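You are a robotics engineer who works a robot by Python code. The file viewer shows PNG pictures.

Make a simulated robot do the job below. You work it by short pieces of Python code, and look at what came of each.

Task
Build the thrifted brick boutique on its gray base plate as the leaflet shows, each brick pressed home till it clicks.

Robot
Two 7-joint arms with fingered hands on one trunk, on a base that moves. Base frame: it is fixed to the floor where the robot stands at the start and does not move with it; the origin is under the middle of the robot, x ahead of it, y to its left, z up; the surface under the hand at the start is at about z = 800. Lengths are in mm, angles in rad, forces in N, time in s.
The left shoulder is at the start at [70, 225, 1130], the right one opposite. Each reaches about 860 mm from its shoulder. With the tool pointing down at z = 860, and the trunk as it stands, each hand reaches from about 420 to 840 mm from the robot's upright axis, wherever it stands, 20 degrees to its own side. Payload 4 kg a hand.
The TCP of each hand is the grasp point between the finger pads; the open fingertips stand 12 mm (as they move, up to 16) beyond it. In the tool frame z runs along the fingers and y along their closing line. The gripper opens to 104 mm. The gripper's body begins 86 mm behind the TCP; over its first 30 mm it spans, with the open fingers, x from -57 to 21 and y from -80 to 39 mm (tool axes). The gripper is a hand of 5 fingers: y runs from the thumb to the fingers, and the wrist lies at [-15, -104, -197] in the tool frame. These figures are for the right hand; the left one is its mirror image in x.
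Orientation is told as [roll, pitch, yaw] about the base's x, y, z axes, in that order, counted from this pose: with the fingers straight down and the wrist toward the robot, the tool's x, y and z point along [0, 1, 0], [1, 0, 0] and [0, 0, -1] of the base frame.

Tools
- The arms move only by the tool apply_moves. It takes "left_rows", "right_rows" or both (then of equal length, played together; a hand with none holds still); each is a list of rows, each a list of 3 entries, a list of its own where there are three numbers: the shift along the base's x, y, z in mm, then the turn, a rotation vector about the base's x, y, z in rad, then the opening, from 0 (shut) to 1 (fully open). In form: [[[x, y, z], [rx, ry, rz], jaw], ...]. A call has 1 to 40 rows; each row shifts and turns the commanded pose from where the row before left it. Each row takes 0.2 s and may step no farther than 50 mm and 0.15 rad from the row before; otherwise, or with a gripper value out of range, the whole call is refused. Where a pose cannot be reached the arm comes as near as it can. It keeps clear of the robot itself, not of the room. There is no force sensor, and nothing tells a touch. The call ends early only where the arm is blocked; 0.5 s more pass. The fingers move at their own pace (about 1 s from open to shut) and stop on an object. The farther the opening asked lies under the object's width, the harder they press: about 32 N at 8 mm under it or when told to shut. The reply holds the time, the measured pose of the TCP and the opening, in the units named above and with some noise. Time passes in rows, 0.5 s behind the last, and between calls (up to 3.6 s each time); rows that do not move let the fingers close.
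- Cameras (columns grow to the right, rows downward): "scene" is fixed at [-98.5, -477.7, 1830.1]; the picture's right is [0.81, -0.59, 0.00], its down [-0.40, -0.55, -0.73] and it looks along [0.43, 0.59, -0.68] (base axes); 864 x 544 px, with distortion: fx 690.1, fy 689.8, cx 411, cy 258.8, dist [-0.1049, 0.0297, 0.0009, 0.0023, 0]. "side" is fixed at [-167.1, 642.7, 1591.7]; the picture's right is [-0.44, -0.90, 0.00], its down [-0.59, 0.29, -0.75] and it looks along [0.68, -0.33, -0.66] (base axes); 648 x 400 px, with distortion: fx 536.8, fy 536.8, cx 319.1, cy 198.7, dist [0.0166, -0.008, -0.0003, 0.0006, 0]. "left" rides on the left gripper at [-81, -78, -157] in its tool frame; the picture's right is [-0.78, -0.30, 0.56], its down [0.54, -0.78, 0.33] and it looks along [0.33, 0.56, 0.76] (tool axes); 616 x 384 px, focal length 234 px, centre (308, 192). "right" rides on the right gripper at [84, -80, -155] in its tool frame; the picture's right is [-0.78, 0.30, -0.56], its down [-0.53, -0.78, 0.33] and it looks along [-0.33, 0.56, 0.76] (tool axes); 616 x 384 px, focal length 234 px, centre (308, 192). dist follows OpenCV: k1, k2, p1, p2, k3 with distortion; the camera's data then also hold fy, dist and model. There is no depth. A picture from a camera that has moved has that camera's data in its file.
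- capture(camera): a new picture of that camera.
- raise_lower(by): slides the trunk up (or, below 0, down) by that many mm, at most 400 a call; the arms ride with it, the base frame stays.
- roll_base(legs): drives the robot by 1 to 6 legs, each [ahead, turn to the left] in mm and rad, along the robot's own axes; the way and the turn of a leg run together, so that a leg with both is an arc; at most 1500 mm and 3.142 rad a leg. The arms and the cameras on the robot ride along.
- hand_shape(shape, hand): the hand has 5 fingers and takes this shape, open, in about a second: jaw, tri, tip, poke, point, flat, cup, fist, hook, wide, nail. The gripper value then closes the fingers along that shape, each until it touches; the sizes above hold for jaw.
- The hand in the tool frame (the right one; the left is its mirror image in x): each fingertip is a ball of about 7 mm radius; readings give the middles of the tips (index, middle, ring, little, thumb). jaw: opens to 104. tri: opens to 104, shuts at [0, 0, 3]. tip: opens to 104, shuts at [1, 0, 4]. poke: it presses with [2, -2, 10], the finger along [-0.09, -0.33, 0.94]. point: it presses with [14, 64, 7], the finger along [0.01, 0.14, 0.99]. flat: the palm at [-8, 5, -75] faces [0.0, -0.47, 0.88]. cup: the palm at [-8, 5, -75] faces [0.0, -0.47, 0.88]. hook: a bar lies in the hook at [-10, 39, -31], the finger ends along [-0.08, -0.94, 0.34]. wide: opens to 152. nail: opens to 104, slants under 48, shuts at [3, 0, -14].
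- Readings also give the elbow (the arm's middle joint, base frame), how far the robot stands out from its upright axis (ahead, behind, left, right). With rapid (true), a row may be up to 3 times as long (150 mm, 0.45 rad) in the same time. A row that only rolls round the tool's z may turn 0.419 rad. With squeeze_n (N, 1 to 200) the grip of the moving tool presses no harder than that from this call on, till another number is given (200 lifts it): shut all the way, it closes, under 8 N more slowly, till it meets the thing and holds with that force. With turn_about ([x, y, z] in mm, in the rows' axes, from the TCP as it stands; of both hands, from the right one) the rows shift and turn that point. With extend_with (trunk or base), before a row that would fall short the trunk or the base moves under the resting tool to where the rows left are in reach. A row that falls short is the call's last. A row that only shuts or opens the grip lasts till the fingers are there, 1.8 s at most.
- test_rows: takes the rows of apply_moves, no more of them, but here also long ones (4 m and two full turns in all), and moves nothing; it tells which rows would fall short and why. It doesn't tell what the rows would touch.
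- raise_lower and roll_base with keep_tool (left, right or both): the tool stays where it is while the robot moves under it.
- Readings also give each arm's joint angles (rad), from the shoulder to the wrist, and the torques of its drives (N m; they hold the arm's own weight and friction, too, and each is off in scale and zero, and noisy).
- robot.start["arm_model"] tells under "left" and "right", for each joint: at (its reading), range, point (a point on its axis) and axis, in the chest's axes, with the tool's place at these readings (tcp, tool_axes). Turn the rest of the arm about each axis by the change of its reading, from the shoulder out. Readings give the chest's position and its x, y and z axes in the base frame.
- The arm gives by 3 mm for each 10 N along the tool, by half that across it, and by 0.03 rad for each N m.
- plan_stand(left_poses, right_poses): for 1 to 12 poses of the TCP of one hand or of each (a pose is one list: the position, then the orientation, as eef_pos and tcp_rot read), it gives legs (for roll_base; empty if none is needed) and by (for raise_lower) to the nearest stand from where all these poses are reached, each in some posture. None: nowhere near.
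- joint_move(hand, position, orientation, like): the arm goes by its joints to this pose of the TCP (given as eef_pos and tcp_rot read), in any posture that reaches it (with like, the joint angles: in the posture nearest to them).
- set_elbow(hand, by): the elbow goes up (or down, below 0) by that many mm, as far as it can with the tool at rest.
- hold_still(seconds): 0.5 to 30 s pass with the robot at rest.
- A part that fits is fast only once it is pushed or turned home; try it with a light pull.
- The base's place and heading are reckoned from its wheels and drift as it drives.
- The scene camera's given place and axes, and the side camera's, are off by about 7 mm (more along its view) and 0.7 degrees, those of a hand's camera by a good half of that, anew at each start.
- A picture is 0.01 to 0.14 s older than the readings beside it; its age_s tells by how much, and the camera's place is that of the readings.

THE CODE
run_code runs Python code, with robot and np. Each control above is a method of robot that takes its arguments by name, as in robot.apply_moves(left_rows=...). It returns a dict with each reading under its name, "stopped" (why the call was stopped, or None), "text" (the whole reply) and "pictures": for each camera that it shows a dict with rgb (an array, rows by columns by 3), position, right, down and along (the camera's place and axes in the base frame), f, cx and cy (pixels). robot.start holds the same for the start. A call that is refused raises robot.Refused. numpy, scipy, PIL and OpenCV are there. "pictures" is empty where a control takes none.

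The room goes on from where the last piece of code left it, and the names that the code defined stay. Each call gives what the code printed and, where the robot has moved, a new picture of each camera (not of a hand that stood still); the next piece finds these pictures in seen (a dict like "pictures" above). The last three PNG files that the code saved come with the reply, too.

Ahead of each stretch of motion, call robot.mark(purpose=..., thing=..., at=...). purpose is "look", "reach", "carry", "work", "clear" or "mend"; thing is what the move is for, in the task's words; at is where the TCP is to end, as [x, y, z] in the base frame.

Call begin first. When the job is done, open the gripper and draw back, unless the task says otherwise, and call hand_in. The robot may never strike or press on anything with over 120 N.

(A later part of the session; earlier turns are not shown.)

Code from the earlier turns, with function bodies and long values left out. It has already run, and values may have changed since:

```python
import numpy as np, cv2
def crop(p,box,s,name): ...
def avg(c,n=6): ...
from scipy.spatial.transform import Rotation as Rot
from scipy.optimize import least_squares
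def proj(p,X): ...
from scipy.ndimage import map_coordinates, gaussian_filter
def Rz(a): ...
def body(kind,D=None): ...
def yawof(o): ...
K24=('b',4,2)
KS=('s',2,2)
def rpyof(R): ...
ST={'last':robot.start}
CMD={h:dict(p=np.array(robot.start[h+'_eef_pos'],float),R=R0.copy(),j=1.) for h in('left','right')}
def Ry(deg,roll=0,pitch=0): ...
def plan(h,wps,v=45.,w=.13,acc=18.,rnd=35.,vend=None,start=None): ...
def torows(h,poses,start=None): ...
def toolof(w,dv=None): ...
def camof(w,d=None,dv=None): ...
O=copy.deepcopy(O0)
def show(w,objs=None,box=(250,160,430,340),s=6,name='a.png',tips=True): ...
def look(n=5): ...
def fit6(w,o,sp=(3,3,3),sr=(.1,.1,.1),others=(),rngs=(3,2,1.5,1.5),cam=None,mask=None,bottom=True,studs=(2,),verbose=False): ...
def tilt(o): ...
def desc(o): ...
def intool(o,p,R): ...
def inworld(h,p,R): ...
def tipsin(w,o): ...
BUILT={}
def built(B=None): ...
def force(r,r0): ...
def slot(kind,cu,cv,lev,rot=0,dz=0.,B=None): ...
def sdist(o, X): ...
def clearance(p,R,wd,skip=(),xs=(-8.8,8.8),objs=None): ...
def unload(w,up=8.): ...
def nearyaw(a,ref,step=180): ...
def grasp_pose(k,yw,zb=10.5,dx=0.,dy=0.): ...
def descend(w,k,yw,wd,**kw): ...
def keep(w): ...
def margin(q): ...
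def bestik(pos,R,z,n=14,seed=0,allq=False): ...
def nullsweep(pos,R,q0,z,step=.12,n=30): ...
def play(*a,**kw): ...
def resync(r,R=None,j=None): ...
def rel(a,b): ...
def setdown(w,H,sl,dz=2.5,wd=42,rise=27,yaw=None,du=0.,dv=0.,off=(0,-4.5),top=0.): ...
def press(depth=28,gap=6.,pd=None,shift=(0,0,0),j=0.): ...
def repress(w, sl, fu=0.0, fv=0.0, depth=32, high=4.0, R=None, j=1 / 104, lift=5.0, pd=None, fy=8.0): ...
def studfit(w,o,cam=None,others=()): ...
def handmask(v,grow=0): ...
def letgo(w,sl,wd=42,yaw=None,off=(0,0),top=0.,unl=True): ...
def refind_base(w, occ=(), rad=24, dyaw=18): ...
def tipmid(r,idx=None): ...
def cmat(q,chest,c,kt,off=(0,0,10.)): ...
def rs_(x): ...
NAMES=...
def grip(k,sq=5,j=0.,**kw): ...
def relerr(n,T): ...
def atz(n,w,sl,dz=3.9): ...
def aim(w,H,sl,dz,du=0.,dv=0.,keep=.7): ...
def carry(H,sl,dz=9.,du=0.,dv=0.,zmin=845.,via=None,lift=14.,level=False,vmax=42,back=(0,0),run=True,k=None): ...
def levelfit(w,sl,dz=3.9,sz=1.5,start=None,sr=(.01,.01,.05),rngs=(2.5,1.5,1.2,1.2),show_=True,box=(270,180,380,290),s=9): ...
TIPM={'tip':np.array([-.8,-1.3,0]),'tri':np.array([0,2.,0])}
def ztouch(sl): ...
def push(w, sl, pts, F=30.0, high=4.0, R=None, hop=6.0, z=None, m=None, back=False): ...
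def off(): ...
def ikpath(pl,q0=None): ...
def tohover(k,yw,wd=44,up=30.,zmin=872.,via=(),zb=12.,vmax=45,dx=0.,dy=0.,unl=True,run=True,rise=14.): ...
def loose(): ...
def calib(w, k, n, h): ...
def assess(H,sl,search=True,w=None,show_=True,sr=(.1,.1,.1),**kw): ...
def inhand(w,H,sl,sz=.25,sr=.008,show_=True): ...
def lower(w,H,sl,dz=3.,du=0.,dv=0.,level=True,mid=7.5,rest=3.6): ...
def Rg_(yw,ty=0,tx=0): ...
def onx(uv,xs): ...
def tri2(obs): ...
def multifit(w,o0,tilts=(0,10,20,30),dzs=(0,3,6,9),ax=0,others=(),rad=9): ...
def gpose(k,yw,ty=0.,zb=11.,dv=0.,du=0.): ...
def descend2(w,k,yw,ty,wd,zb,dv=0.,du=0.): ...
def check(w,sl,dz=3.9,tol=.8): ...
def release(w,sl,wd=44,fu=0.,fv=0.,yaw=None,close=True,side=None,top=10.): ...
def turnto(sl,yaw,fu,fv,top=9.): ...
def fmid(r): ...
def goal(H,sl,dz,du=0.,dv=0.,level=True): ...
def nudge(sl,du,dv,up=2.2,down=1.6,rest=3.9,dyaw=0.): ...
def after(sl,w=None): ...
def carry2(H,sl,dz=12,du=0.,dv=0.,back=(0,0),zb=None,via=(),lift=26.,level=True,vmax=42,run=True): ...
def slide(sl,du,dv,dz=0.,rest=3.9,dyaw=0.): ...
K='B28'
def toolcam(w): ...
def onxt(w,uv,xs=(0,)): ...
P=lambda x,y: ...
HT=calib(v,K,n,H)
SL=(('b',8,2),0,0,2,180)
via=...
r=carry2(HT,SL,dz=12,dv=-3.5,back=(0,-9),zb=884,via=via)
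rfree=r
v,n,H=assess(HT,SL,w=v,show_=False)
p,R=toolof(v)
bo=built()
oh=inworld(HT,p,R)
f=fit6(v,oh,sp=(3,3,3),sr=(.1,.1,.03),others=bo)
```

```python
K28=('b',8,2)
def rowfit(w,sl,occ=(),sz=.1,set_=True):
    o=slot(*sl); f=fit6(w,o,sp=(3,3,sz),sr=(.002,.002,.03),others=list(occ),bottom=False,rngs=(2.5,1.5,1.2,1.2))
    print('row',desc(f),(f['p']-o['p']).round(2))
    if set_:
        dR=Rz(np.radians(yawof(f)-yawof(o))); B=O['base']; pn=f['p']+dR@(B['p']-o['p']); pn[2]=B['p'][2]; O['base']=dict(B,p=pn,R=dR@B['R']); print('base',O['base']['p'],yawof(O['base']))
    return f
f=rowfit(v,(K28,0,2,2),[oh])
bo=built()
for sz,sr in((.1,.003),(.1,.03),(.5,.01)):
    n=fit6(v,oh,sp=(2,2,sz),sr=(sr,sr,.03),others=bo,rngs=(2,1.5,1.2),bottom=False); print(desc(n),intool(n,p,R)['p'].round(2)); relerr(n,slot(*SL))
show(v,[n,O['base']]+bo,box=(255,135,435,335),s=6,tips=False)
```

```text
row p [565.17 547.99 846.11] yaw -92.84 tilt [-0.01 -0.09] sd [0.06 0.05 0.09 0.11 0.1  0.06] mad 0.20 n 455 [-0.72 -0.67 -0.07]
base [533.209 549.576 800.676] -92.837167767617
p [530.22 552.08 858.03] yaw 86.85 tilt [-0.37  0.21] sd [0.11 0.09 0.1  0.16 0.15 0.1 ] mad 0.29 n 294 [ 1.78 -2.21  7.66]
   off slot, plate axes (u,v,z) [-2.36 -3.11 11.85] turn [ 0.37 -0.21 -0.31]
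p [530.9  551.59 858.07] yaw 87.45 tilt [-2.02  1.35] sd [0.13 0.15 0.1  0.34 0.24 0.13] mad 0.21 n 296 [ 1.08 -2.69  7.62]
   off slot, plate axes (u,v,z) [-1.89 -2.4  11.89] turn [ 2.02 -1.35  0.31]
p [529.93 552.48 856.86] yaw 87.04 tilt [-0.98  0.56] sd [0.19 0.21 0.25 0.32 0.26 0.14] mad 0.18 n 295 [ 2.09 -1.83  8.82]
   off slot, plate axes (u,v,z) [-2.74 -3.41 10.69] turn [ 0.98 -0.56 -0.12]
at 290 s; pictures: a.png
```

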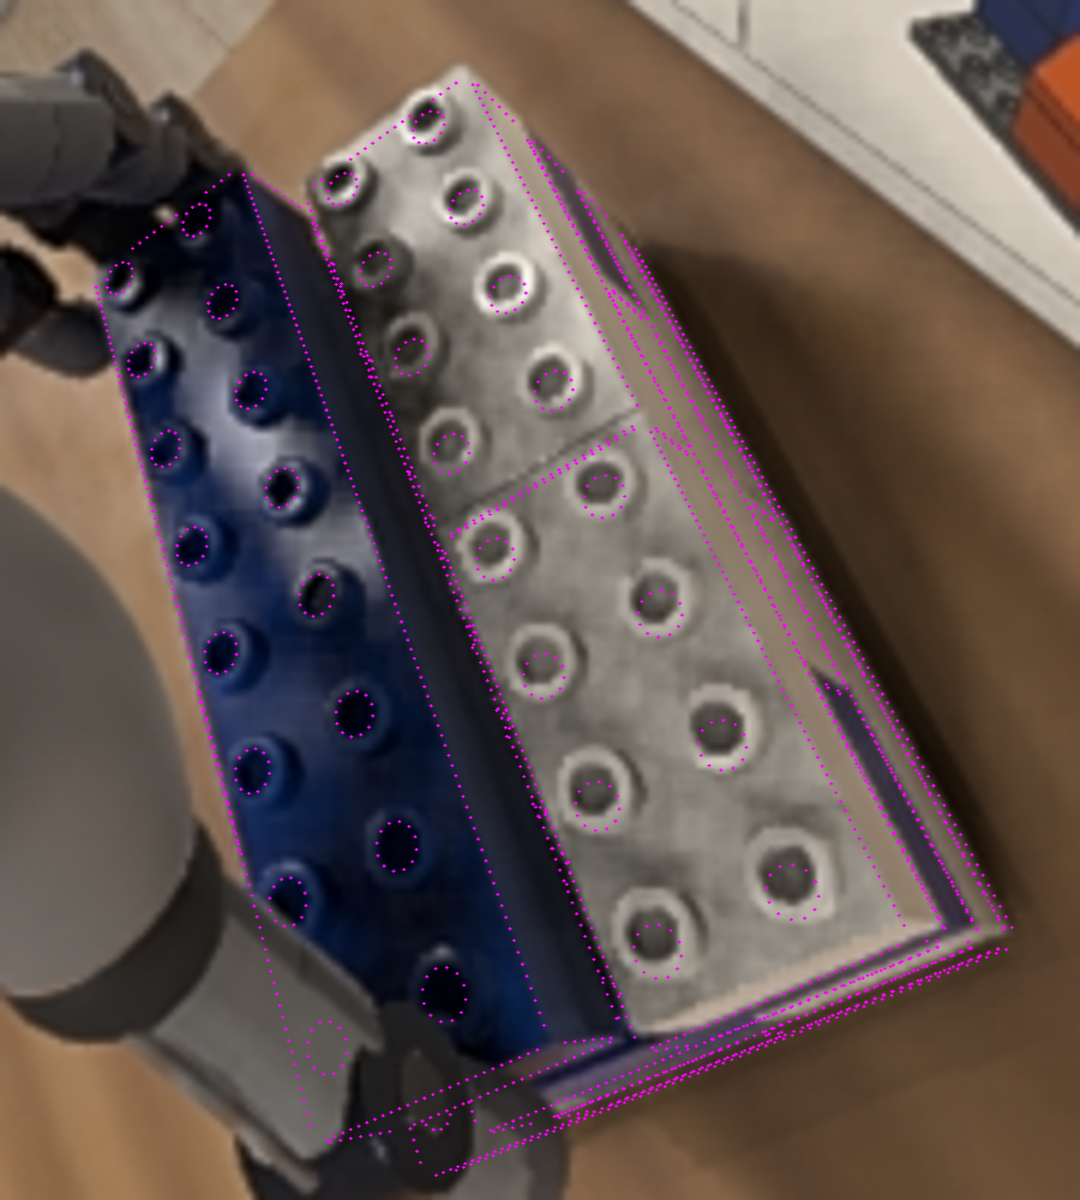

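```python
from scipy.signal import fftconvolve
def holes(w,o,cam=None,rng=2.2,rh=2.75,ro=4.5,sh=4.4,idx=None,vis=None):
    cam=cam or camof(w); V_,F_,E_,st,h=body(o['kind']); g=np.arange(-8,8.001,.1); X,Y=np.meshgrid(g,g); gray=w['rgb'].astype(float).mean(2)
    k=np.arange(-5,5.001,.1); KX,KY=np.meshgrid(k,k); rr=np.hypot(KX,KY); a=(rr<rh)*1.; b=((rr>rh+.1)&(rr<ro-.3))*1.; ker=b/b.sum()-a/a.sum(); out=[]
    for i,s_ in enumerate(st):
        if idx is not None and i not in idx: continue
        Pw=np.c_[X.ravel()+s_[0],Y.ravel()+s_[1],np.full(X.size,h+sh)]@o['R'].T+o['p']; uv=proj(cam,Pw)
        I=map_coordinates(gray,[uv[:,1],uv[:,0]],order=3,mode='nearest').reshape(X.shape); S=fftconvolve(np.sqrt(np.maximum(I,1)),ker,'same'); S[np.hypot(X,Y)>rng]=-9
        iy,ix=np.unravel_index(S.argmax(),S.shape); d=np.array([g[ix],g[iy]]); Pl=np.r_[s_,h+sh]
        out.append(dict(i=i,s=s_,d=d,sc=S.max(),uv=uv[iy*len(g)+ix],P=Pl,edge=np.hypot(*d)>rng-.12))
    return out
def holefit(w,o,hs,sz=.1,sr=.002,cam=None,smin=.35):
    cam=cam or camof(w); hs=[q for q in hs if q['sc']>smin and not q['edge']]; Pl=np.array([q['P'] for q in hs]); uv=np.array([q['uv'] for q in hs])
    mk_=lambda x:dict(o,p=o['p']+x[:3],R=Rot.from_rotvec(x[3:]).as_matrix()@o['R'])
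    def f(x): n=mk_(x); return np.r_[(proj(cam,Pl@n['R'].T+n['p'])-uv).ravel()/.2,x[2]/sz,x[3:5]/sr,x[5]/.05]
    s=least_squares(f,np.zeros(6),loss='soft_l1',x_scale=[1,1,1,.01,.01,.01]); n=mk_(s.x); n['rms']=float(np.sqrt(np.mean(f(s.x)[:-4]**2))*.2); n['n']=len(hs); return n
def pr(hs): print([(tuple((q['s']/8).round().astype(int).tolist()),q['d'].round(1).tolist(),round(q['sc'],2)) for q in hs])
ow=slot(K28,0,2,2); hw=holes(v,ow); pr(hw)
for sz,sr in((.05,.001),(5,.001),(5,.05)):
    f=holefit(v,ow,hw,sz,sr); print((f['p']-ow['p']).round(2),round(yawof(f),2),tilt(f).round(2),round(f['rms'],3),f['n'])
hb=holes(v,oh); pr(hb)
hb=[q for q in hb if q['s'][0]>-50 and q['s'][0]<50 and not(q['s'][0]<-30 and q['s'][1]>0)]
for sz,sr in((.05,.001),(5,.001),(5,.05)):
    f=holefit(v,oh,hb,sz,sr,smin=.25); print((f['p']-oh['p']).round(2),round(yawof(f),2),tilt(f).round(2),round(f['rms'],3),f['n'])
```

```text
[((-7, -1), [-2.1, 0.1], np.float64(5.3)), ((-7, 1), [-2.1, 0.2], np.float64(5.75)), ((-5, -1), [-2.0, 0.5], np.float64(2.5)), ((-5, 1), [-2.1, 0.1], np.float64(4.65)), ((-3, -1), [-2.0, 0.3], np.float64(2.89)), ((-3, 1), [-2.0, 0.1], np.float64(4.46)), ((-1, -1), [-1.9, 0.1], np.float64(2.71)), ((-1, 1), [-2.0, 0.1], np.float64(3.81)), ((1, -1), [-2.0, 0.1], np.float64(3.4)), ((1, 1), [-1.9, 0.1], np.float64(3.57)), ((3, -1), [-1.9, 0.1], np.float64(2.82)), ((3, 1), [-1.9, 0.1], np.float64(3.39)), ((5, -1), [-1.8, 0.2], np.float64(3.77)), ((5, 1), [-1.8, 0.3], np.float64(4.07)), ((7, -1), [-1.7, 0.1], np.float64(3.83)), ((7, 1), [-1.6, 0.3], np.float64(3.96))]
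[0.29 1.84 0.02] -92.88 [0.   0.02] 0.164 13
[0.46 1.59 0.66] -92.84 [ 0. -0.] 0.124 13
[0.53 1.5  0.74] -92.82 [ 0.11 -0.13] 0.121 13
[((-7, -1), [0.8, -0.5], np.float64(3.02)), ((-7, 1), [-1.0, 1.9], np.float64(0.13)), ((-5, -1), [0.4, -0.6], np.float64(3.0)), ((-5, 1), [0.6, -1.0], np.float64(3.25)), ((-3, -1), [0.2, -0.7], np.float64(3.45)), ((-3, 1), [0.3, -0.7], np.float64(3.23)), ((-1, -1), [-0.0, -0.7], np.float64(2.86)), ((-1, 1), [-0.0, -0.8], np.float64(3.85)), ((1, -1), [0.3, -0.5], np.float64(4.79)), ((1, 1), [-0.5, -0.8], np.float64(3.46)), ((3, -1), [-0.5, -0.2], np.float64(3.14)), ((3, 1), [-1.0, 0.3], np.float64(2.4)), ((5, -1), [-0.8, -1.2], np.float64(2.67)), ((5, 1), [-0.6, -0.6], np.float64(4.65)), ((7, -1), [-0.2, -0.7], np.float64(1.79)), ((7, 1), [-0.8, -1.2], np.float64(3.49))]
[ 0.54 -0.01 -0.02] 87.64 [-0.23  0.03] 0.46 11
[-0.34  0.88 -1.72] 87.36 [-0.23 -0.01] 0.371 11
[-0.09  0.5  -1.26] 87.51 [-0.23  0.33] 0.363 11
at 290 s; pictures: none, as the robot has not moved
```

```python
def setbase(o,f):
    dR=Rz(np.radians(yawof(f)-yawof(o))); B=O['base']; pn=f['p']+dR@(B['p']-o['p']); pn[2]=B['p'][2]; O['base']=dict(B,p=pn,R=dR@B['R']); print('base',O['base']['p'].round(2),round(yawof(O['base']),2))
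def baseholes(w,keys,skip=lambda k,q:False,sz=.05,smin=1.5,set_=True,verbose=False):
    for it in range(2):
        B=O['base']; hs=[]
        for k_ in keys:
            o=slot(*BUILT[k_])
            for q in holes(w,o):
                Pw=o['R']@q['P']+o['p']; q['P']=(Pw-B['p'])@B['R']; q['s']=q['P'][:2]
                if not skip(k_,q): hs.append(q)
        f=holefit(w,B,hs,sz,.001,smin=smin); 
        if verbose and it: pr(hs)
        if it==0 or set_: print('  shift',((f['p']-B['p'])@B['R']).round(2),'rms',round(f['rms'],3),f['n']); setbase(B,f)
    return f
setbase(ow,holefit(v,ow,hw,.05,.001)); baseholes(v,['W4','W5'],verbose=True)
n=holefit(v,oh,hb,.15,.002); relerr(n,slot(*SL)); H=intool(n,p,R); print(H['p'])
def down(w,H,sl,dz=3.,du=0.,dv=0.,level=True,mid=7.5):
    g,Rg=aim(w,H,sl,dz,du=du,dv=dv,keep=1.); c=CMD['left']; j=c['j']
    if level:
        R2=Ry(np.degrees(rpyof(Rg))[2]); g=g+Rg@H['p']-R2@H['p']; Rg=R2
    r=play(plan('left',[(g+[0,0,mid-dz],Rg,j),(g,Rg,j)],v=5,acc=4,rnd=1.5,vend=2.5)); print('force',force(r,rfree).round(1)); return r
r=down(v,H,SL,dz=3.,dv=-.1,mid=8)
v=look(8); baseholes(v,['W4','W5'])
o=slot(*SL,dz=3.9); hb=holes(v,o); pr(hb)
hb=[q for q in hb if q['s'][0]>-50 and q['s'][0]<50 and not(q['s'][0]<-30 and q['s'][1]>0)]
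for sz,sr in((.05,.001),(5,.001),(5,.05)):
    f=holefit(v,o,hb,sz,sr); relerr(f,slot(*SL)); print(round(f['rms'],3),f['n'],intool(f,*toolof(v))['p'].round(2))
show(v,[o,O['base']]+built(),box=(255,135,435,335),s=6,tips=False)
```

```text
base [533.5  551.44 800.68] -92.88
  shift [-0.09  0.03  0.04] rms 0.167 16
base [533.53 551.53 800.68] -92.85
[((1, 3), [-0.0, -0.1], np.float64(3.4)), ((1, 5), [0.1, -0.1], np.float64(3.57)), ((3, 3), [-0.0, -0.1], np.float64(2.82)), ((3, 5), [-0.0, -0.1], np.float64(3.39)), ((5, 3), [0.1, -0.0], np.float64(3.77)), ((5, 5), [0.2, 0.1], np.float64(4.06)), ((7, 3), [0.3, -0.1], np.float64(3.83)), ((7, 5), [0.3, 0.1], np.float64(3.96)), ((-7, 3), [-0.3, -0.1], np.float64(5.34)), ((-7, 5), [-0.3, -0.1], np.float64(5.79)), ((-5, 3), [-0.1, 0.3], np.float64(2.5)), ((-5, 5), [-0.2, -0.2], np.float64(4.66)), ((-3, 3), [-0.0, -0.0], np.float64(2.89)), ((-3, 5), [-0.1, -0.1], np.float64(4.46)), ((-1, 3), [-0.0, -0.1], np.float64(2.71)), ((-1, 5), [-0.0, -0.1], np.float64(3.81))]
  shift [ 0.   -0.    0.04] rms 0.166 16
base [533.53 551.52 800.68] -92.85
   off slot, plate axes (u,v,z) [-0.39 -3.56 11.69] turn [ 0.25 -0.28  0.5 ]
[ 2.011 -2.215  7.817]
t 290.9 stop None | pos [535.8 553.7 858.8] err [ 1.22 -0.72  2.07] fk err [ 0.92 -2.32  1.57] rot err [ 0.002 -0.002  0.007] w 123.5 chest [-0.1, -1.1, 1289.8]
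   q [0.948, 0.986, -1.337, 1.194, 0.705, -1.358, 1.948] tips [[-6.5, 70.6, -2.7], [11.0, 68.3, -0.8], [28.1, 60.8, -1.0], [43.1, 59.4, -20.4], [1.0, -71.5, -6.0]]
force [-0.1  0.   3.4]
  shift [-0.37 -0.31  0.  ] rms 0.103 16
base [533.23 551.9  800.68] -92.86
  shift [0.04 0.01 0.01] rms 0.102 16
base [533.24 551.87 800.68] -92.83
[((-7, -1), [0.7, 0.2], np.float64(3.06)), ((-7, 1), [-0.5, 2.1], np.float64(0.1)), ((-5, -1), [0.4, 0.2], np.float64(3.1)), ((-5, 1), [0.6, -0.1], np.float64(3.02)), ((-3, -1), [0.3, -0.0], np.float64(3.54)), ((-3, 1), [0.4, 0.2], np.float64(3.43)), ((-1, -1), [0.2, -0.0], np.float64(2.75)), ((-1, 1), [0.3, 0.1], np.float64(3.61)), ((1, -1), [0.8, -0.0], np.float64(4.97)), ((1, 1), [-0.1, 0.4], np.float64(3.12)), ((3, -1), [0.2, 0.7], np.float64(3.45)), ((3, 1), [-0.1, 0.5], np.float64(2.67)), ((5, -1), [-0.2, -0.5], np.float64(2.28)), ((5, 1), [-0.2, 0.3], np.float64(4.46)), ((7, -1), [0.1, -0.0], np.float64(1.67)), ((7, 1), [0.1, -0.3], np.float64(3.99))]
   off slot, plate axes (u,v,z) [-0.25 -0.21  3.89] turn [ 0.   -0.02  0.28]
0.321 11 [ 2.37 -1.8   8.29]
   off slot, plate axes (u,v,z) [-0.56 -0.59  3.25] turn [-0.   -0.01  0.23]
0.313 11 [ 2.75 -1.5   8.93]
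   off slot, plate axes (u,v,z) [ 0.16 -0.27  4.09] turn [-0.44 -0.73  0.52]
0.288 11 [ 2.43 -2.22  8.1 ]
at 291 s; pictures: scene, left, side, a.png
```

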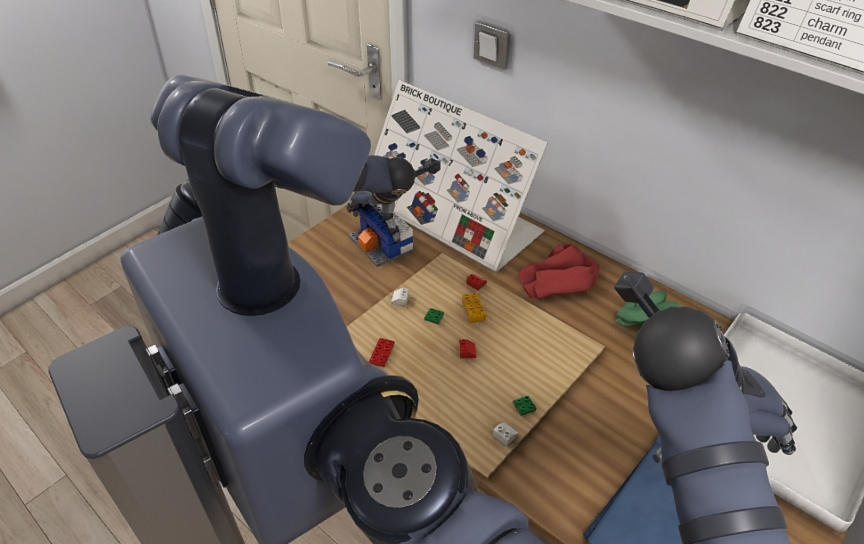

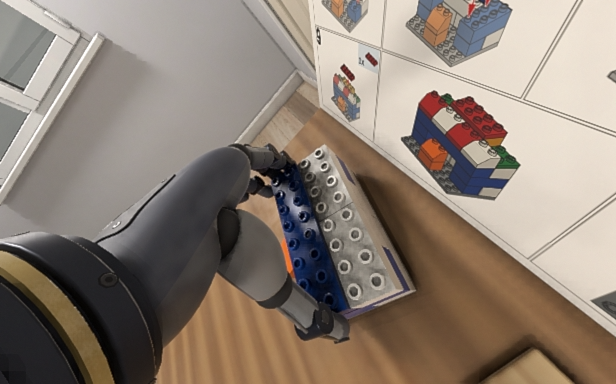

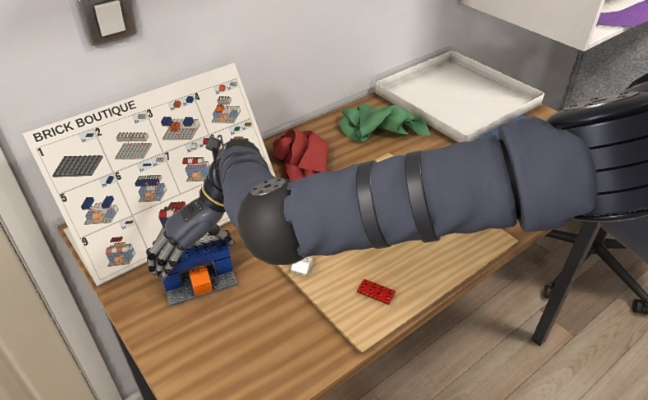

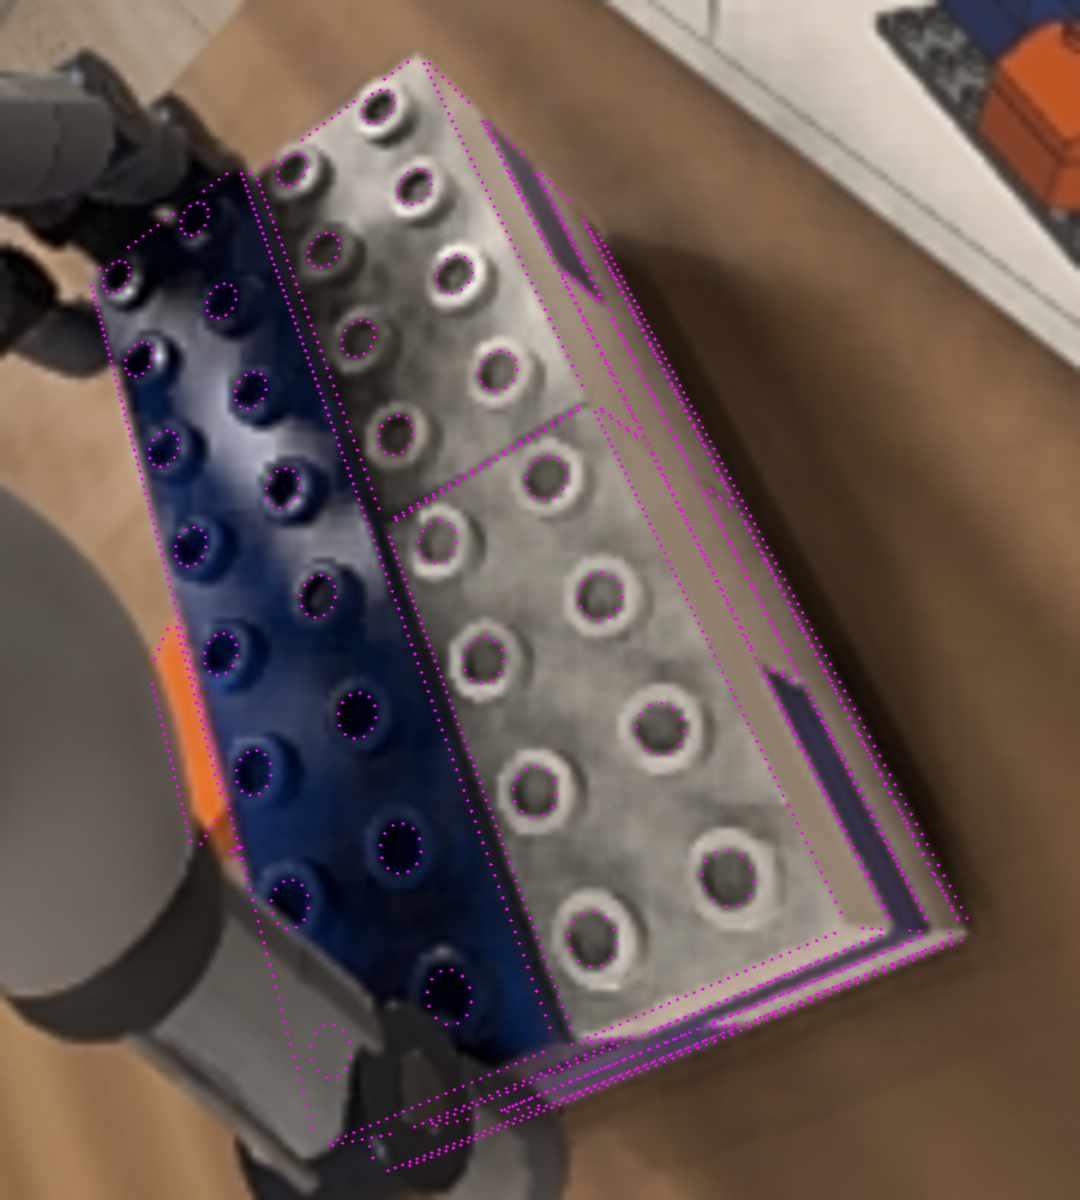

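```python
c=CMD['left']; T=slot(*SL); e=(toolof(v)[0]-v['cmd']['p'])*[.7,.7,.3]; Rp=Ry(yawof(T)); print(yawof(T),ztouch(SL))
q=T['p']+O['base']['R']@[-48,0,0]-Rp@TIPM['tri']-e; q[2]=ztouch(SL)+12
robot.mark(purpose='work',thing=NAMES[K],at=[float(q[0]),float(q[1]),float(ztouch(SL))])
j=148/152
play([(c['p'],c['R'],j)]+plan('left',[(c['p']+[0,0,8],None,j),(np.r_[c['p'][:2],q[2]],Rp,j)],v=16,acc=8,rnd=2,start=dict(p=c['p'],R=c['R'],j=j)),squeeze_n=8)
r=robot.hand_shape(shape='tri',hand='left'); ST['last']=r; CMD['left']['j']=1.
v=look(8); baseholes(v,['W4','W5'])
o=slot(*SL,dz=3.9); hb=holes(v,o); pr(hb)
for sz,sr in((.05,.001),(5,.05)):
    f=holefit(v,o,hb,sz,sr,smin=2); relerr(f,slot(*SL)); print(round(f['rms'],3),f['n'])
show(v,[o,O['base']]+built(),box=(270,135,450,335),s=6,tips=False)
```

```text
87.16504081862351 879.5919312378037
t 293.3 stop None | pos [535.9 553.5 892.7] err [ 1.32 -0.92  1.11] fk err [ 0.33 -2.07  0.63] rot err [-0.    -0.001  0.005] w 149.4 chest [-0.3, -0.7, 1291.3]
   q [1.0, 1.038, -1.342, 1.276, 0.731, -1.414, 1.927] tips [[-6.0, 80.0, -12.9], [11.5, 80.4, -12.0], [28.6, 80.4, -15.4], [44.8, 75.3, -35.8], [0.0, -82.2, -13.2]]
  shift [0.05 0.05 0.03] rms 0.185 16
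base [533.3  551.82 800.68] -92.84
  shift [-0.01 -0.01  0.03] rms 0.184 16
base [533.29 551.83 800.68] -92.85
[((-7, -1), [-0.1, 0.3], np.float64(2.63)), ((-7, 1), [0.8, 0.6], np.float64(1.07)), ((-5, -1), [-0.0, 0.2], np.float64(2.79)), ((-5, 1), [0.8, 1.0], np.float64(0.87)), ((-3, -1), [-0.0, 0.1], np.float64(3.37)), ((-3, 1), [-0.0, 0.3], np.float64(2.71)), ((-1, -1), [0.1, 0.3], np.float64(3.16)), ((-1, 1), [0.1, 0.3], np.float64(2.69)), ((1, -1), [0.5, 0.3], np.float64(2.07)), ((1, 1), [0.2, 0.5], np.float64(3.6)), ((3, -1), [0.6, 0.7], np.float64(2.54)), ((3, 1), [0.4, 0.4], np.float64(3.66)), ((5, -1), [0.1, -0.2], np.float64(2.84)), ((5, 1), [0.6, 0.3], np.float64(3.5)), ((7, -1), [0.7, 0.2], np.float64(2.37)), ((7, 1), [0.7, 0.4], np.float64(3.19))]
   off slot, plate axes (u,v,z) [-0.19 -0.26  3.93] turn [-0.    0.08 -0.05]
0.218 14
   off slot, plate axes (u,v,z) [0.13 0.16 4.84] turn [ 0.07  0.22 -0.07]
0.151 14
at 294 s; pictures: scene, left, side, a.png
```

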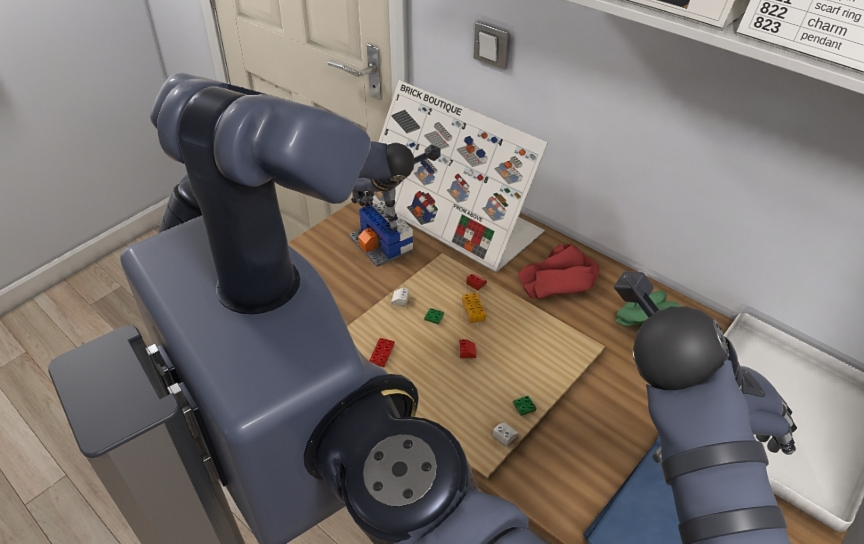

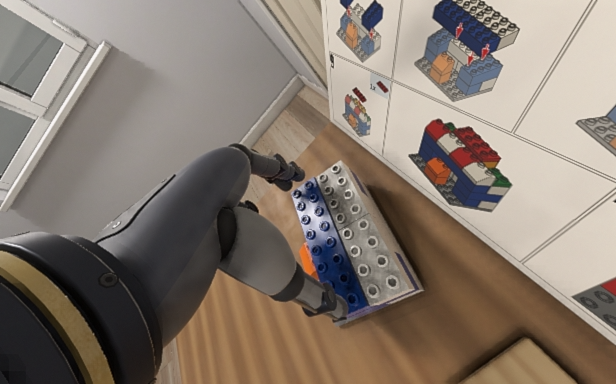

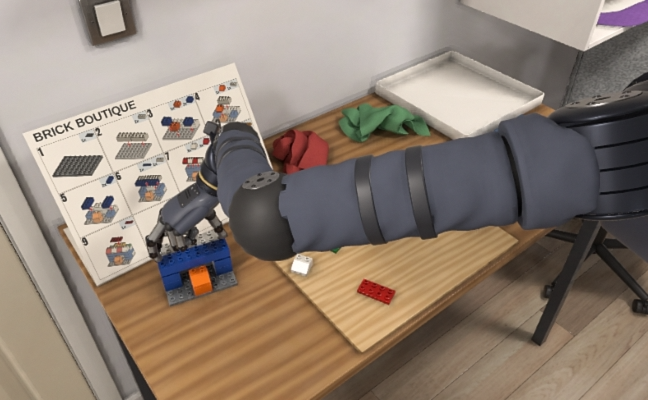

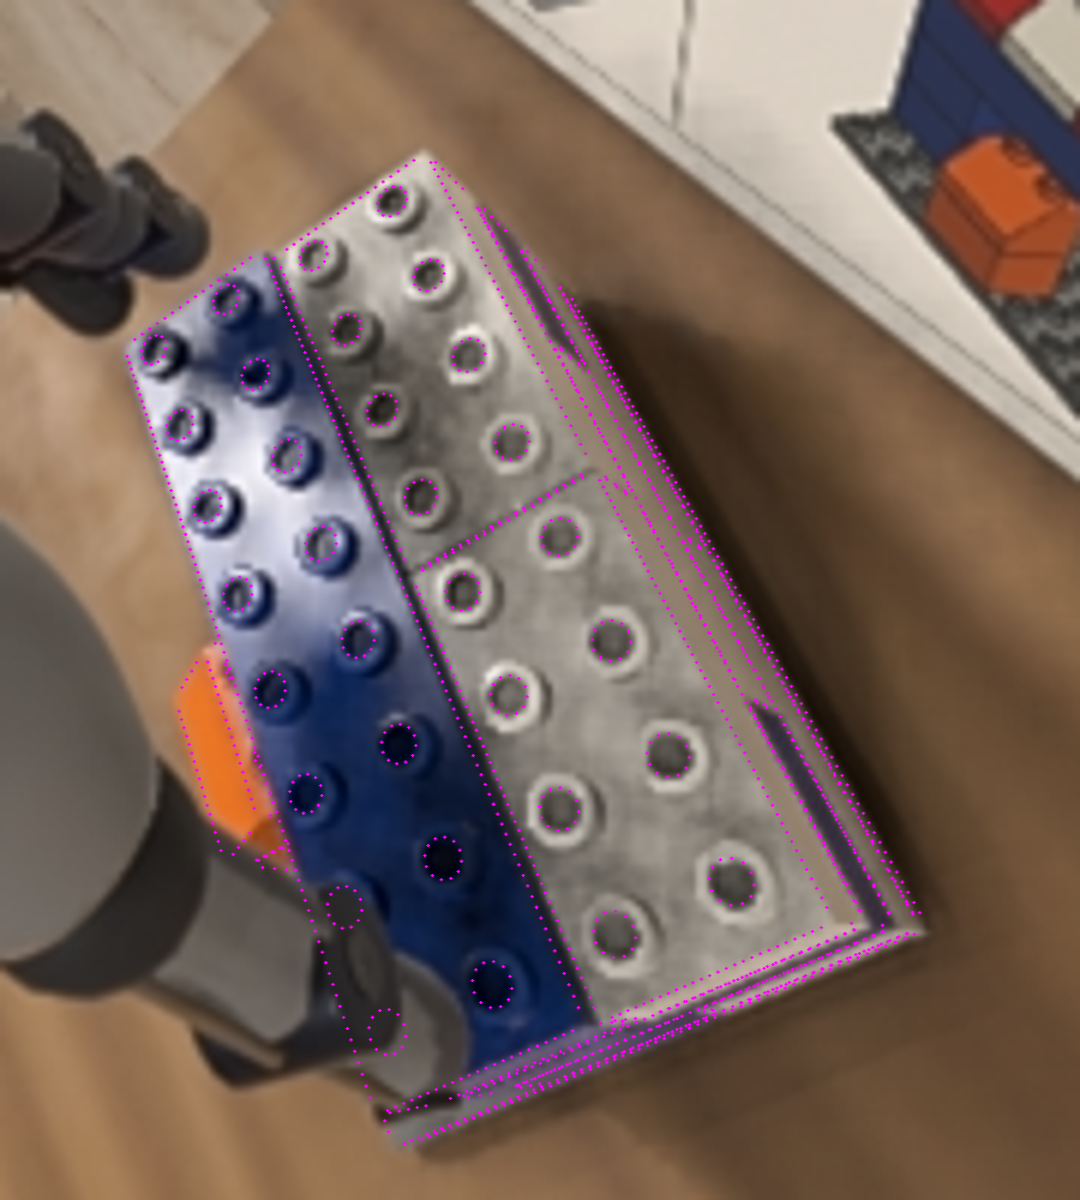

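```python
q=T['p']+O['base']['R']@[-45,0,0]-Rp@TIPM['tri']-e; q[2]=ztouch(SL)+10
r=play(plan('left',[(q,Rp,.3)],v=16,acc=8)+[(q,Rp,0.)],squeeze_n=8); rfree=r
v=look(); baseholes(v,['W4','W5'])
push(v,SL,[(-45,0),(45,0)],F=36,m=fmid(rfree)*[1,.7,0])
v=look(8); print(force(ST['last'],rfree).round(1))
show(v,[slot(*SL),O['base']]+built(),box=(230,100,410,300),s=6,tips=False); print(tipsin(v,slot(*SL)))
```

```text
t 299.7 stop None | pos [536.7 593.5 890.3] err [ 1.56 -1.11  0.71] fk err [ 0.99 -2.38  1.35] rot err [-0.    -0.001  0.005] w 0.2 chest [-0.2, -0.7, 1291.3]
   q [0.993, 1.047, -1.321, 1.162, 0.744, -1.33, 1.833] tips [[-8.8, 2.1, 3.9], [7.7, 2.5, 4.0], [25.0, -7.0, -58.3], [35.8, -8.2, -63.6], [0.4, -5.9, 3.0]]
  shift [0.46 0.59 0.03] rms 0.132 16
base [533.86 551.34 800.68] -92.7
  shift [-0.01  0.01  0.03] rms 0.117 16
base [533.87 551.35 800.68] -92.7
t 305.0 stop None | pos [529.2 501.6 878.7] err [ 3.92 -4.41 23.59] fk err [ 1.99 -7.02 18.58] rot err [-0.001 -0.021  0.006] w 0.2 chest [-4.8, -5.8, 1292.2]
   q [0.958, 0.993, -1.344, 1.36, 0.695, -1.466, 2.053] tips [[-8.7, 1.2, 3.6], [7.7, 2.5, 4.0], [25.5, -5.8, -62.7], [36.6, -6.1, -68.5], [-0.2, -4.5, 1.3]]
force [ 0.8 -3.  38.4] rows 24
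[ 0.8 -3.  38.4]
[[-49.0, -6.0, 27.1], [-47.8, 10.4, 26.4], [-54.8, 2.5, 29.2]]
at 305 s; pictures: scene, right, left, side, a.png
```

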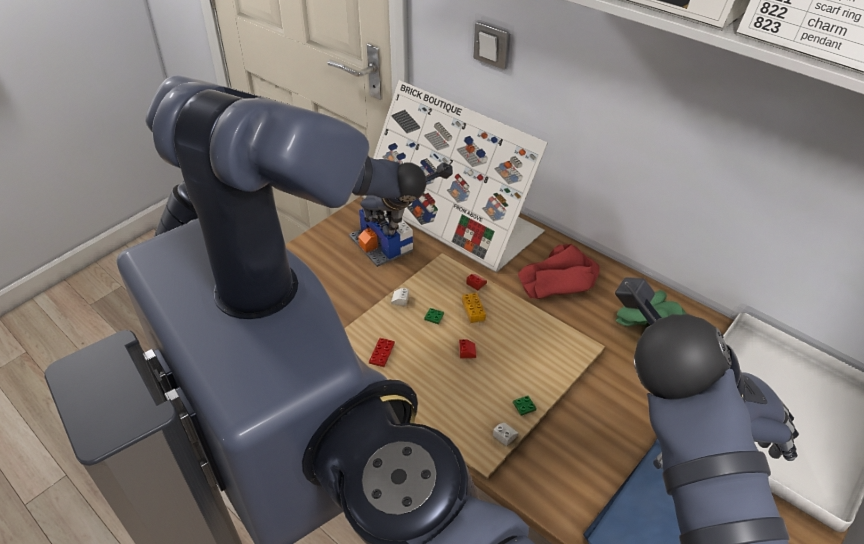

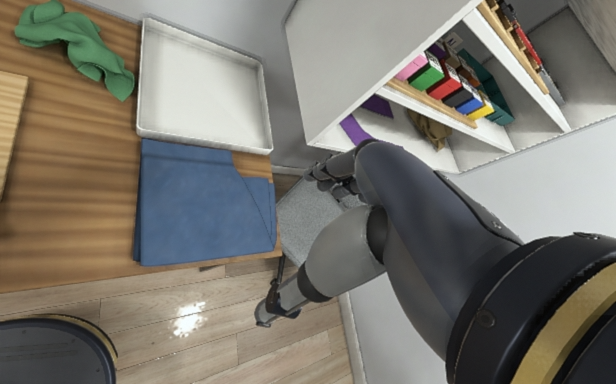

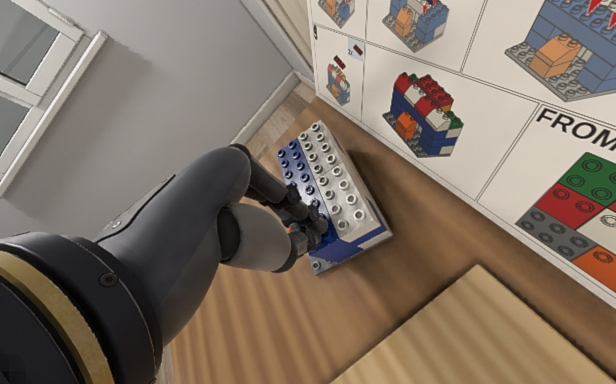

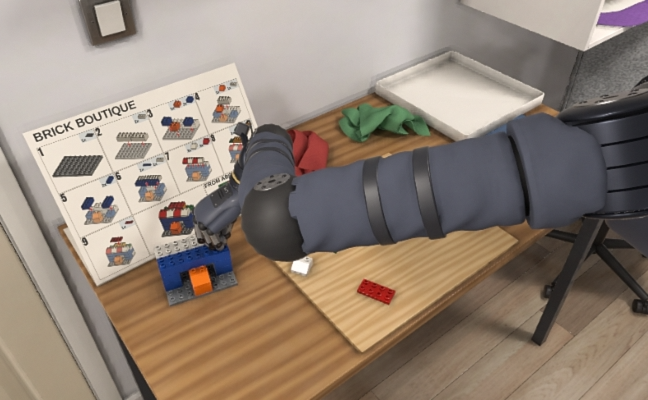

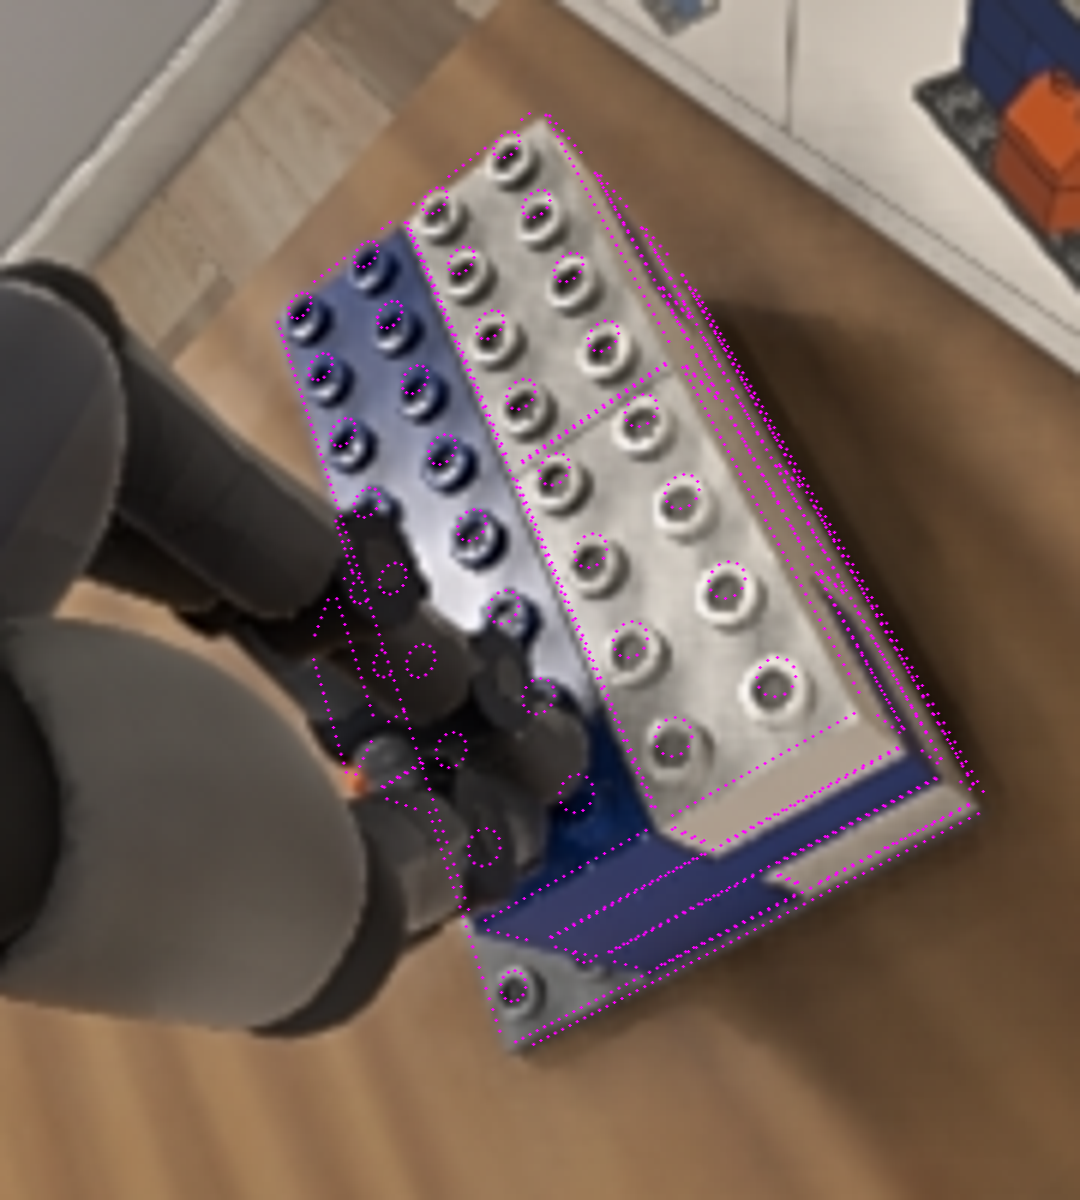

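```python
baseholes(v,['W4','W5'])
o=slot(*SL); hb=holes(v,o); pr(hb)
crop(v,(260,110,400,290),7,'a.png')
s_=avg('side',8); crop(s_,(145,215,255,315),9,'b.png')
s2=avg('scene',8); crop(s2,(340,190,430,275),10,'c.png')
```

```text
shift [ 1.41 -1.06 -0.01] rms 0.139 7
base [532.75 549.99 800.68] -92.71
  shift [ 1.25  0.07 -0.03] rms 0.176 16
base [532.75 548.75 800.68] -92.62
[((-7, -1), [1.1, 0.9], np.float64(1.69)), ((-7, 1), [-1.5, 1.6], np.float64(1.22)), ((-5, -1), [2.1, 0.6], np.float64(0.62)), ((-5, 1), [-0.0, 2.2], np.float64(2.34)), ((-3, -1), [2.1, 0.5], np.float64(1.78)), ((-3, 1), [-1.5, 1.6], np.float64(0.19)), ((-1, -1), [1.6, -0.0], np.float64(3.92)), ((-1, 1), [-0.6, -2.1], np.float64(0.4)), ((1, -1), [1.3, -0.3], np.float64(4.18)), ((1, 1), [0.9, 0.3], np.float64(2.1)), ((3, -1), [0.9, -0.1], np.float64(3.81)), ((3, 1), [1.0, -0.4], np.float64(4.47)), ((5, -1), [0.5, -0.3], np.float64(3.75)), ((5, 1), [0.8, -0.5], np.float64(3.95)), ((7, -1), [0.6, -0.3], np.float64(3.94)), ((7, 1), [0.8, -0.7], np.float64(4.67))]
at 305 s; pictures: a.png, b.png, c.png
```

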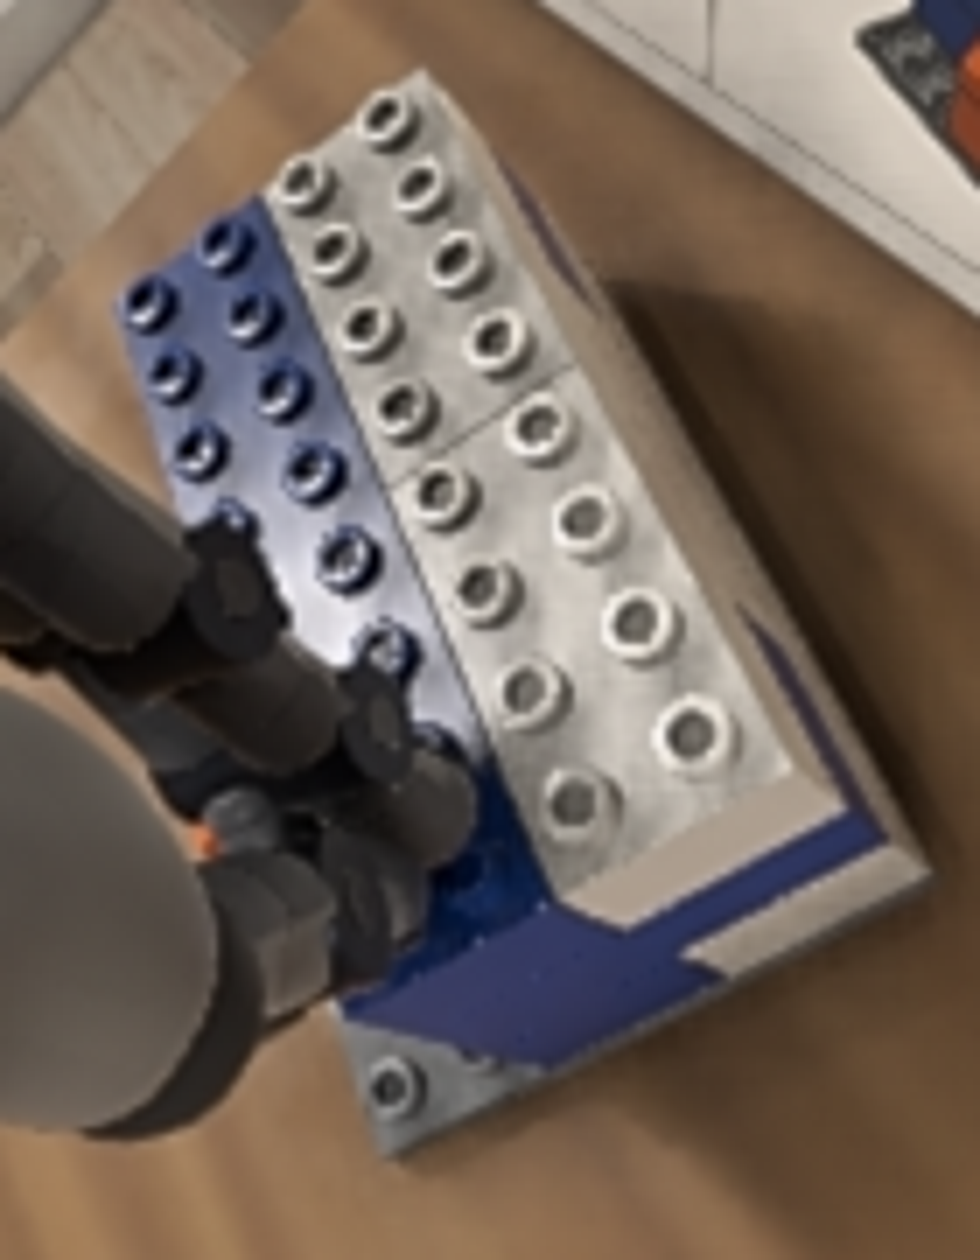

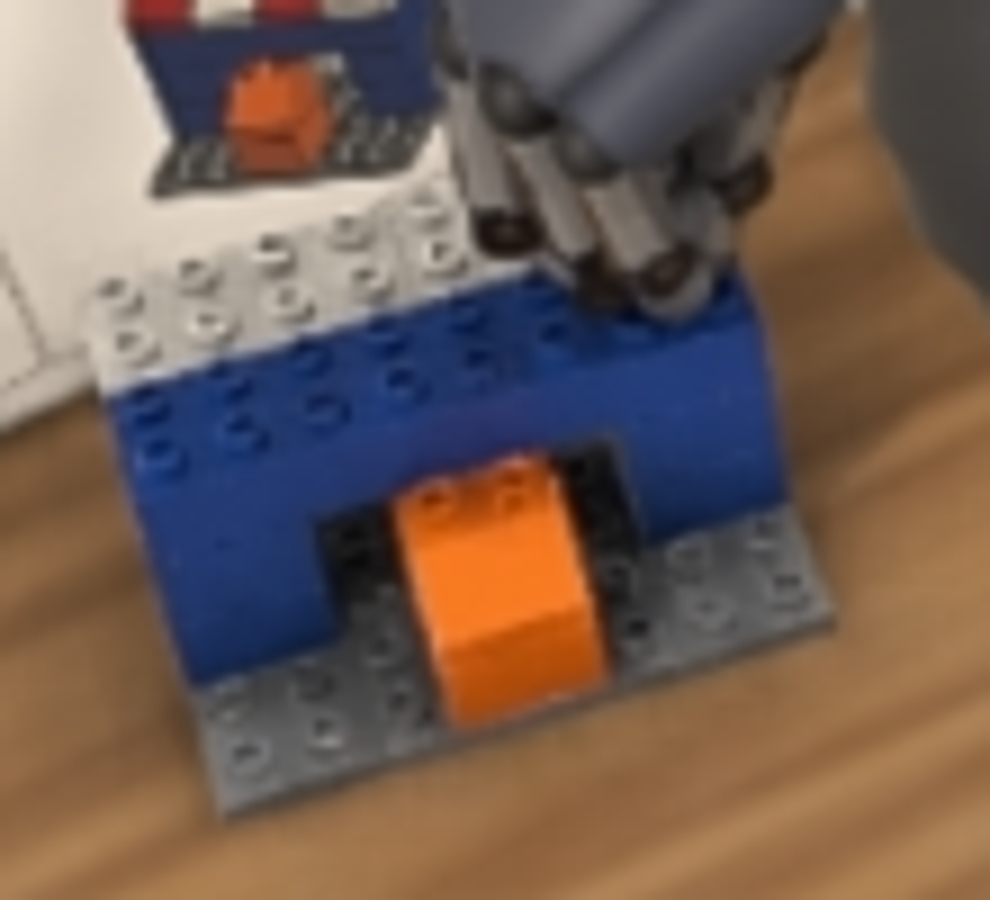

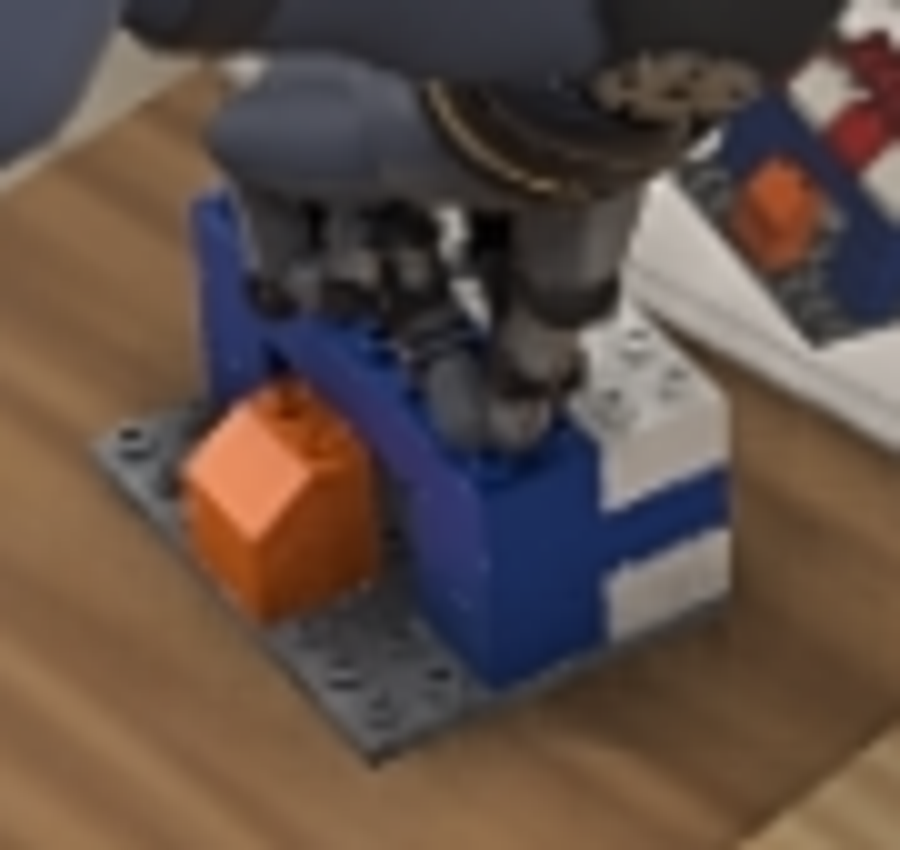

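```python
BUILT[K]=SL; O[K]['on']='plate'
O['base']=dict(O['base'],p=np.array([533.5,551.4,O['base']['p'][2]]),R=Rz(np.radians(-92.8)))
z=ST['last']['chest position'][2]; q0=np.array(ST['last']['left_joint angles'])
for k_,yw in (('RS2',-78),('RS1',-126),('RS1',54),('WS1',-46),('WS1',44),('WS2',-81),('WS2',-171)):
    g,R=grasp_pose(k_,yw,zb=10)
    mid=[(np.array([500,400,900.]),Ry(max(yw,87-150)),None)]
    pl=plan('left',[(CMD['left']['p']+[0,0,45],None,None)]+mid+[(g+[0,0,40],R,None),(g,None,None)])
    t=robot.test_rows(left_rows=torows('left',pl[:40]))['text']
    print(k_,yw,len(pl),ikpath(pl),t[:150].split('\n')[0])
for cu in(-3,1):
    T=slot(KS,cu,0,3)
    for yw in(87,-3,-93):
        pl=plan('left',[(CMD['left']['p']+[0,0,45],None,None),(T['p']+[0,0,40],Ry(min(max(yw,-60),87)),None),(T['p']+[0,0,17],Ry(yw),None)])
        t=robot.test_rows(left_rows=torows('left',pl[:40]))['text']; print(cu,yw,ikpath(pl),t[:150].split('\n')[0])
```

```text
RS2 -78 28 (True, np.float64(0.37), array([ 1.07,  0.5 , -1.4 ,  0.41,  2.18, -1.17, -1.77])) every row is in reach
RS1 -126 33 (True, np.float64(0.49), array([ 1.05,  0.61, -1.56,  1.17,  1.96, -1.25, -1.84])) every row is in reach
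RS1 54 14 (True, np.float64(0.22), array([ 0.86,  0.54, -1.53,  1.71,  0.39, -1.73,  2.19])) every row is in reach
WS1 -46 24 (True, np.float64(0.49), array([ 0.89,  1.25, -1.58,  1.56,  2.  , -0.39, -0.97])) every row is in reach
WS1 44 12 (True, np.float64(0.49), array([ 0.8 ,  1.09, -1.52,  1.86,  0.32, -1.24,  1.95])) every row is in reach
WS2 -81 34 (True, np.float64(0.49), array([ 1.03,  0.51, -1.74,  1.69,  1.13, -0.59, -0.17])) every row is in reach
WS2 -171 40 (True, np.float64(0.48), array([ 1.1 ,  0.08, -1.7 ,  1.04,  1.82, -1.48, -2.07])) every row is in reach
-3 87 (True, np.float64(0.51), array([ 0.98,  1.04, -1.33,  1.12,  0.74, -1.3 ,  1.82])) every row is in reach
-3 -3 (True, np.float64(0.5), array([ 0.9 ,  1.25, -1.36,  1.03,  2.  , -0.51, -0.58])) every row is in reach
-3 -93 (False, np.float64(0.05), array([ 1.14,  0.75, -0.32,  0.08,  0.98, -1.79, -2.43])) left hand would fall short: row 22, 23, 24, 25, 26, 27 (row 22: the arm is stretched; short by 5.0 mm and 0.122 rad; no clear posture reaches the last
1 87 (True, np.float64(0.5), array([ 0.97,  1.02, -1.34,  1.31,  0.71, -1.43,  1.97])) every row is in reach
1 -3 (True, np.float64(0.49), array([ 0.98,  1.3 , -1.5 ,  1.31,  1.62, -0.41, -0.1 ])) every row is in reach
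1 -93 (False, np.float64(0.05), array([ 1.13,  0.68, -0.46,  0.08,  1.18, -1.74, -2.35])) left hand would fall short: row 25, 26, 27 (row 25: the arm is stretched; short by 5.0 mm and 0.122 rad; the last pose is in reach with the trunk move
at 305 s; pictures: scene, side
```

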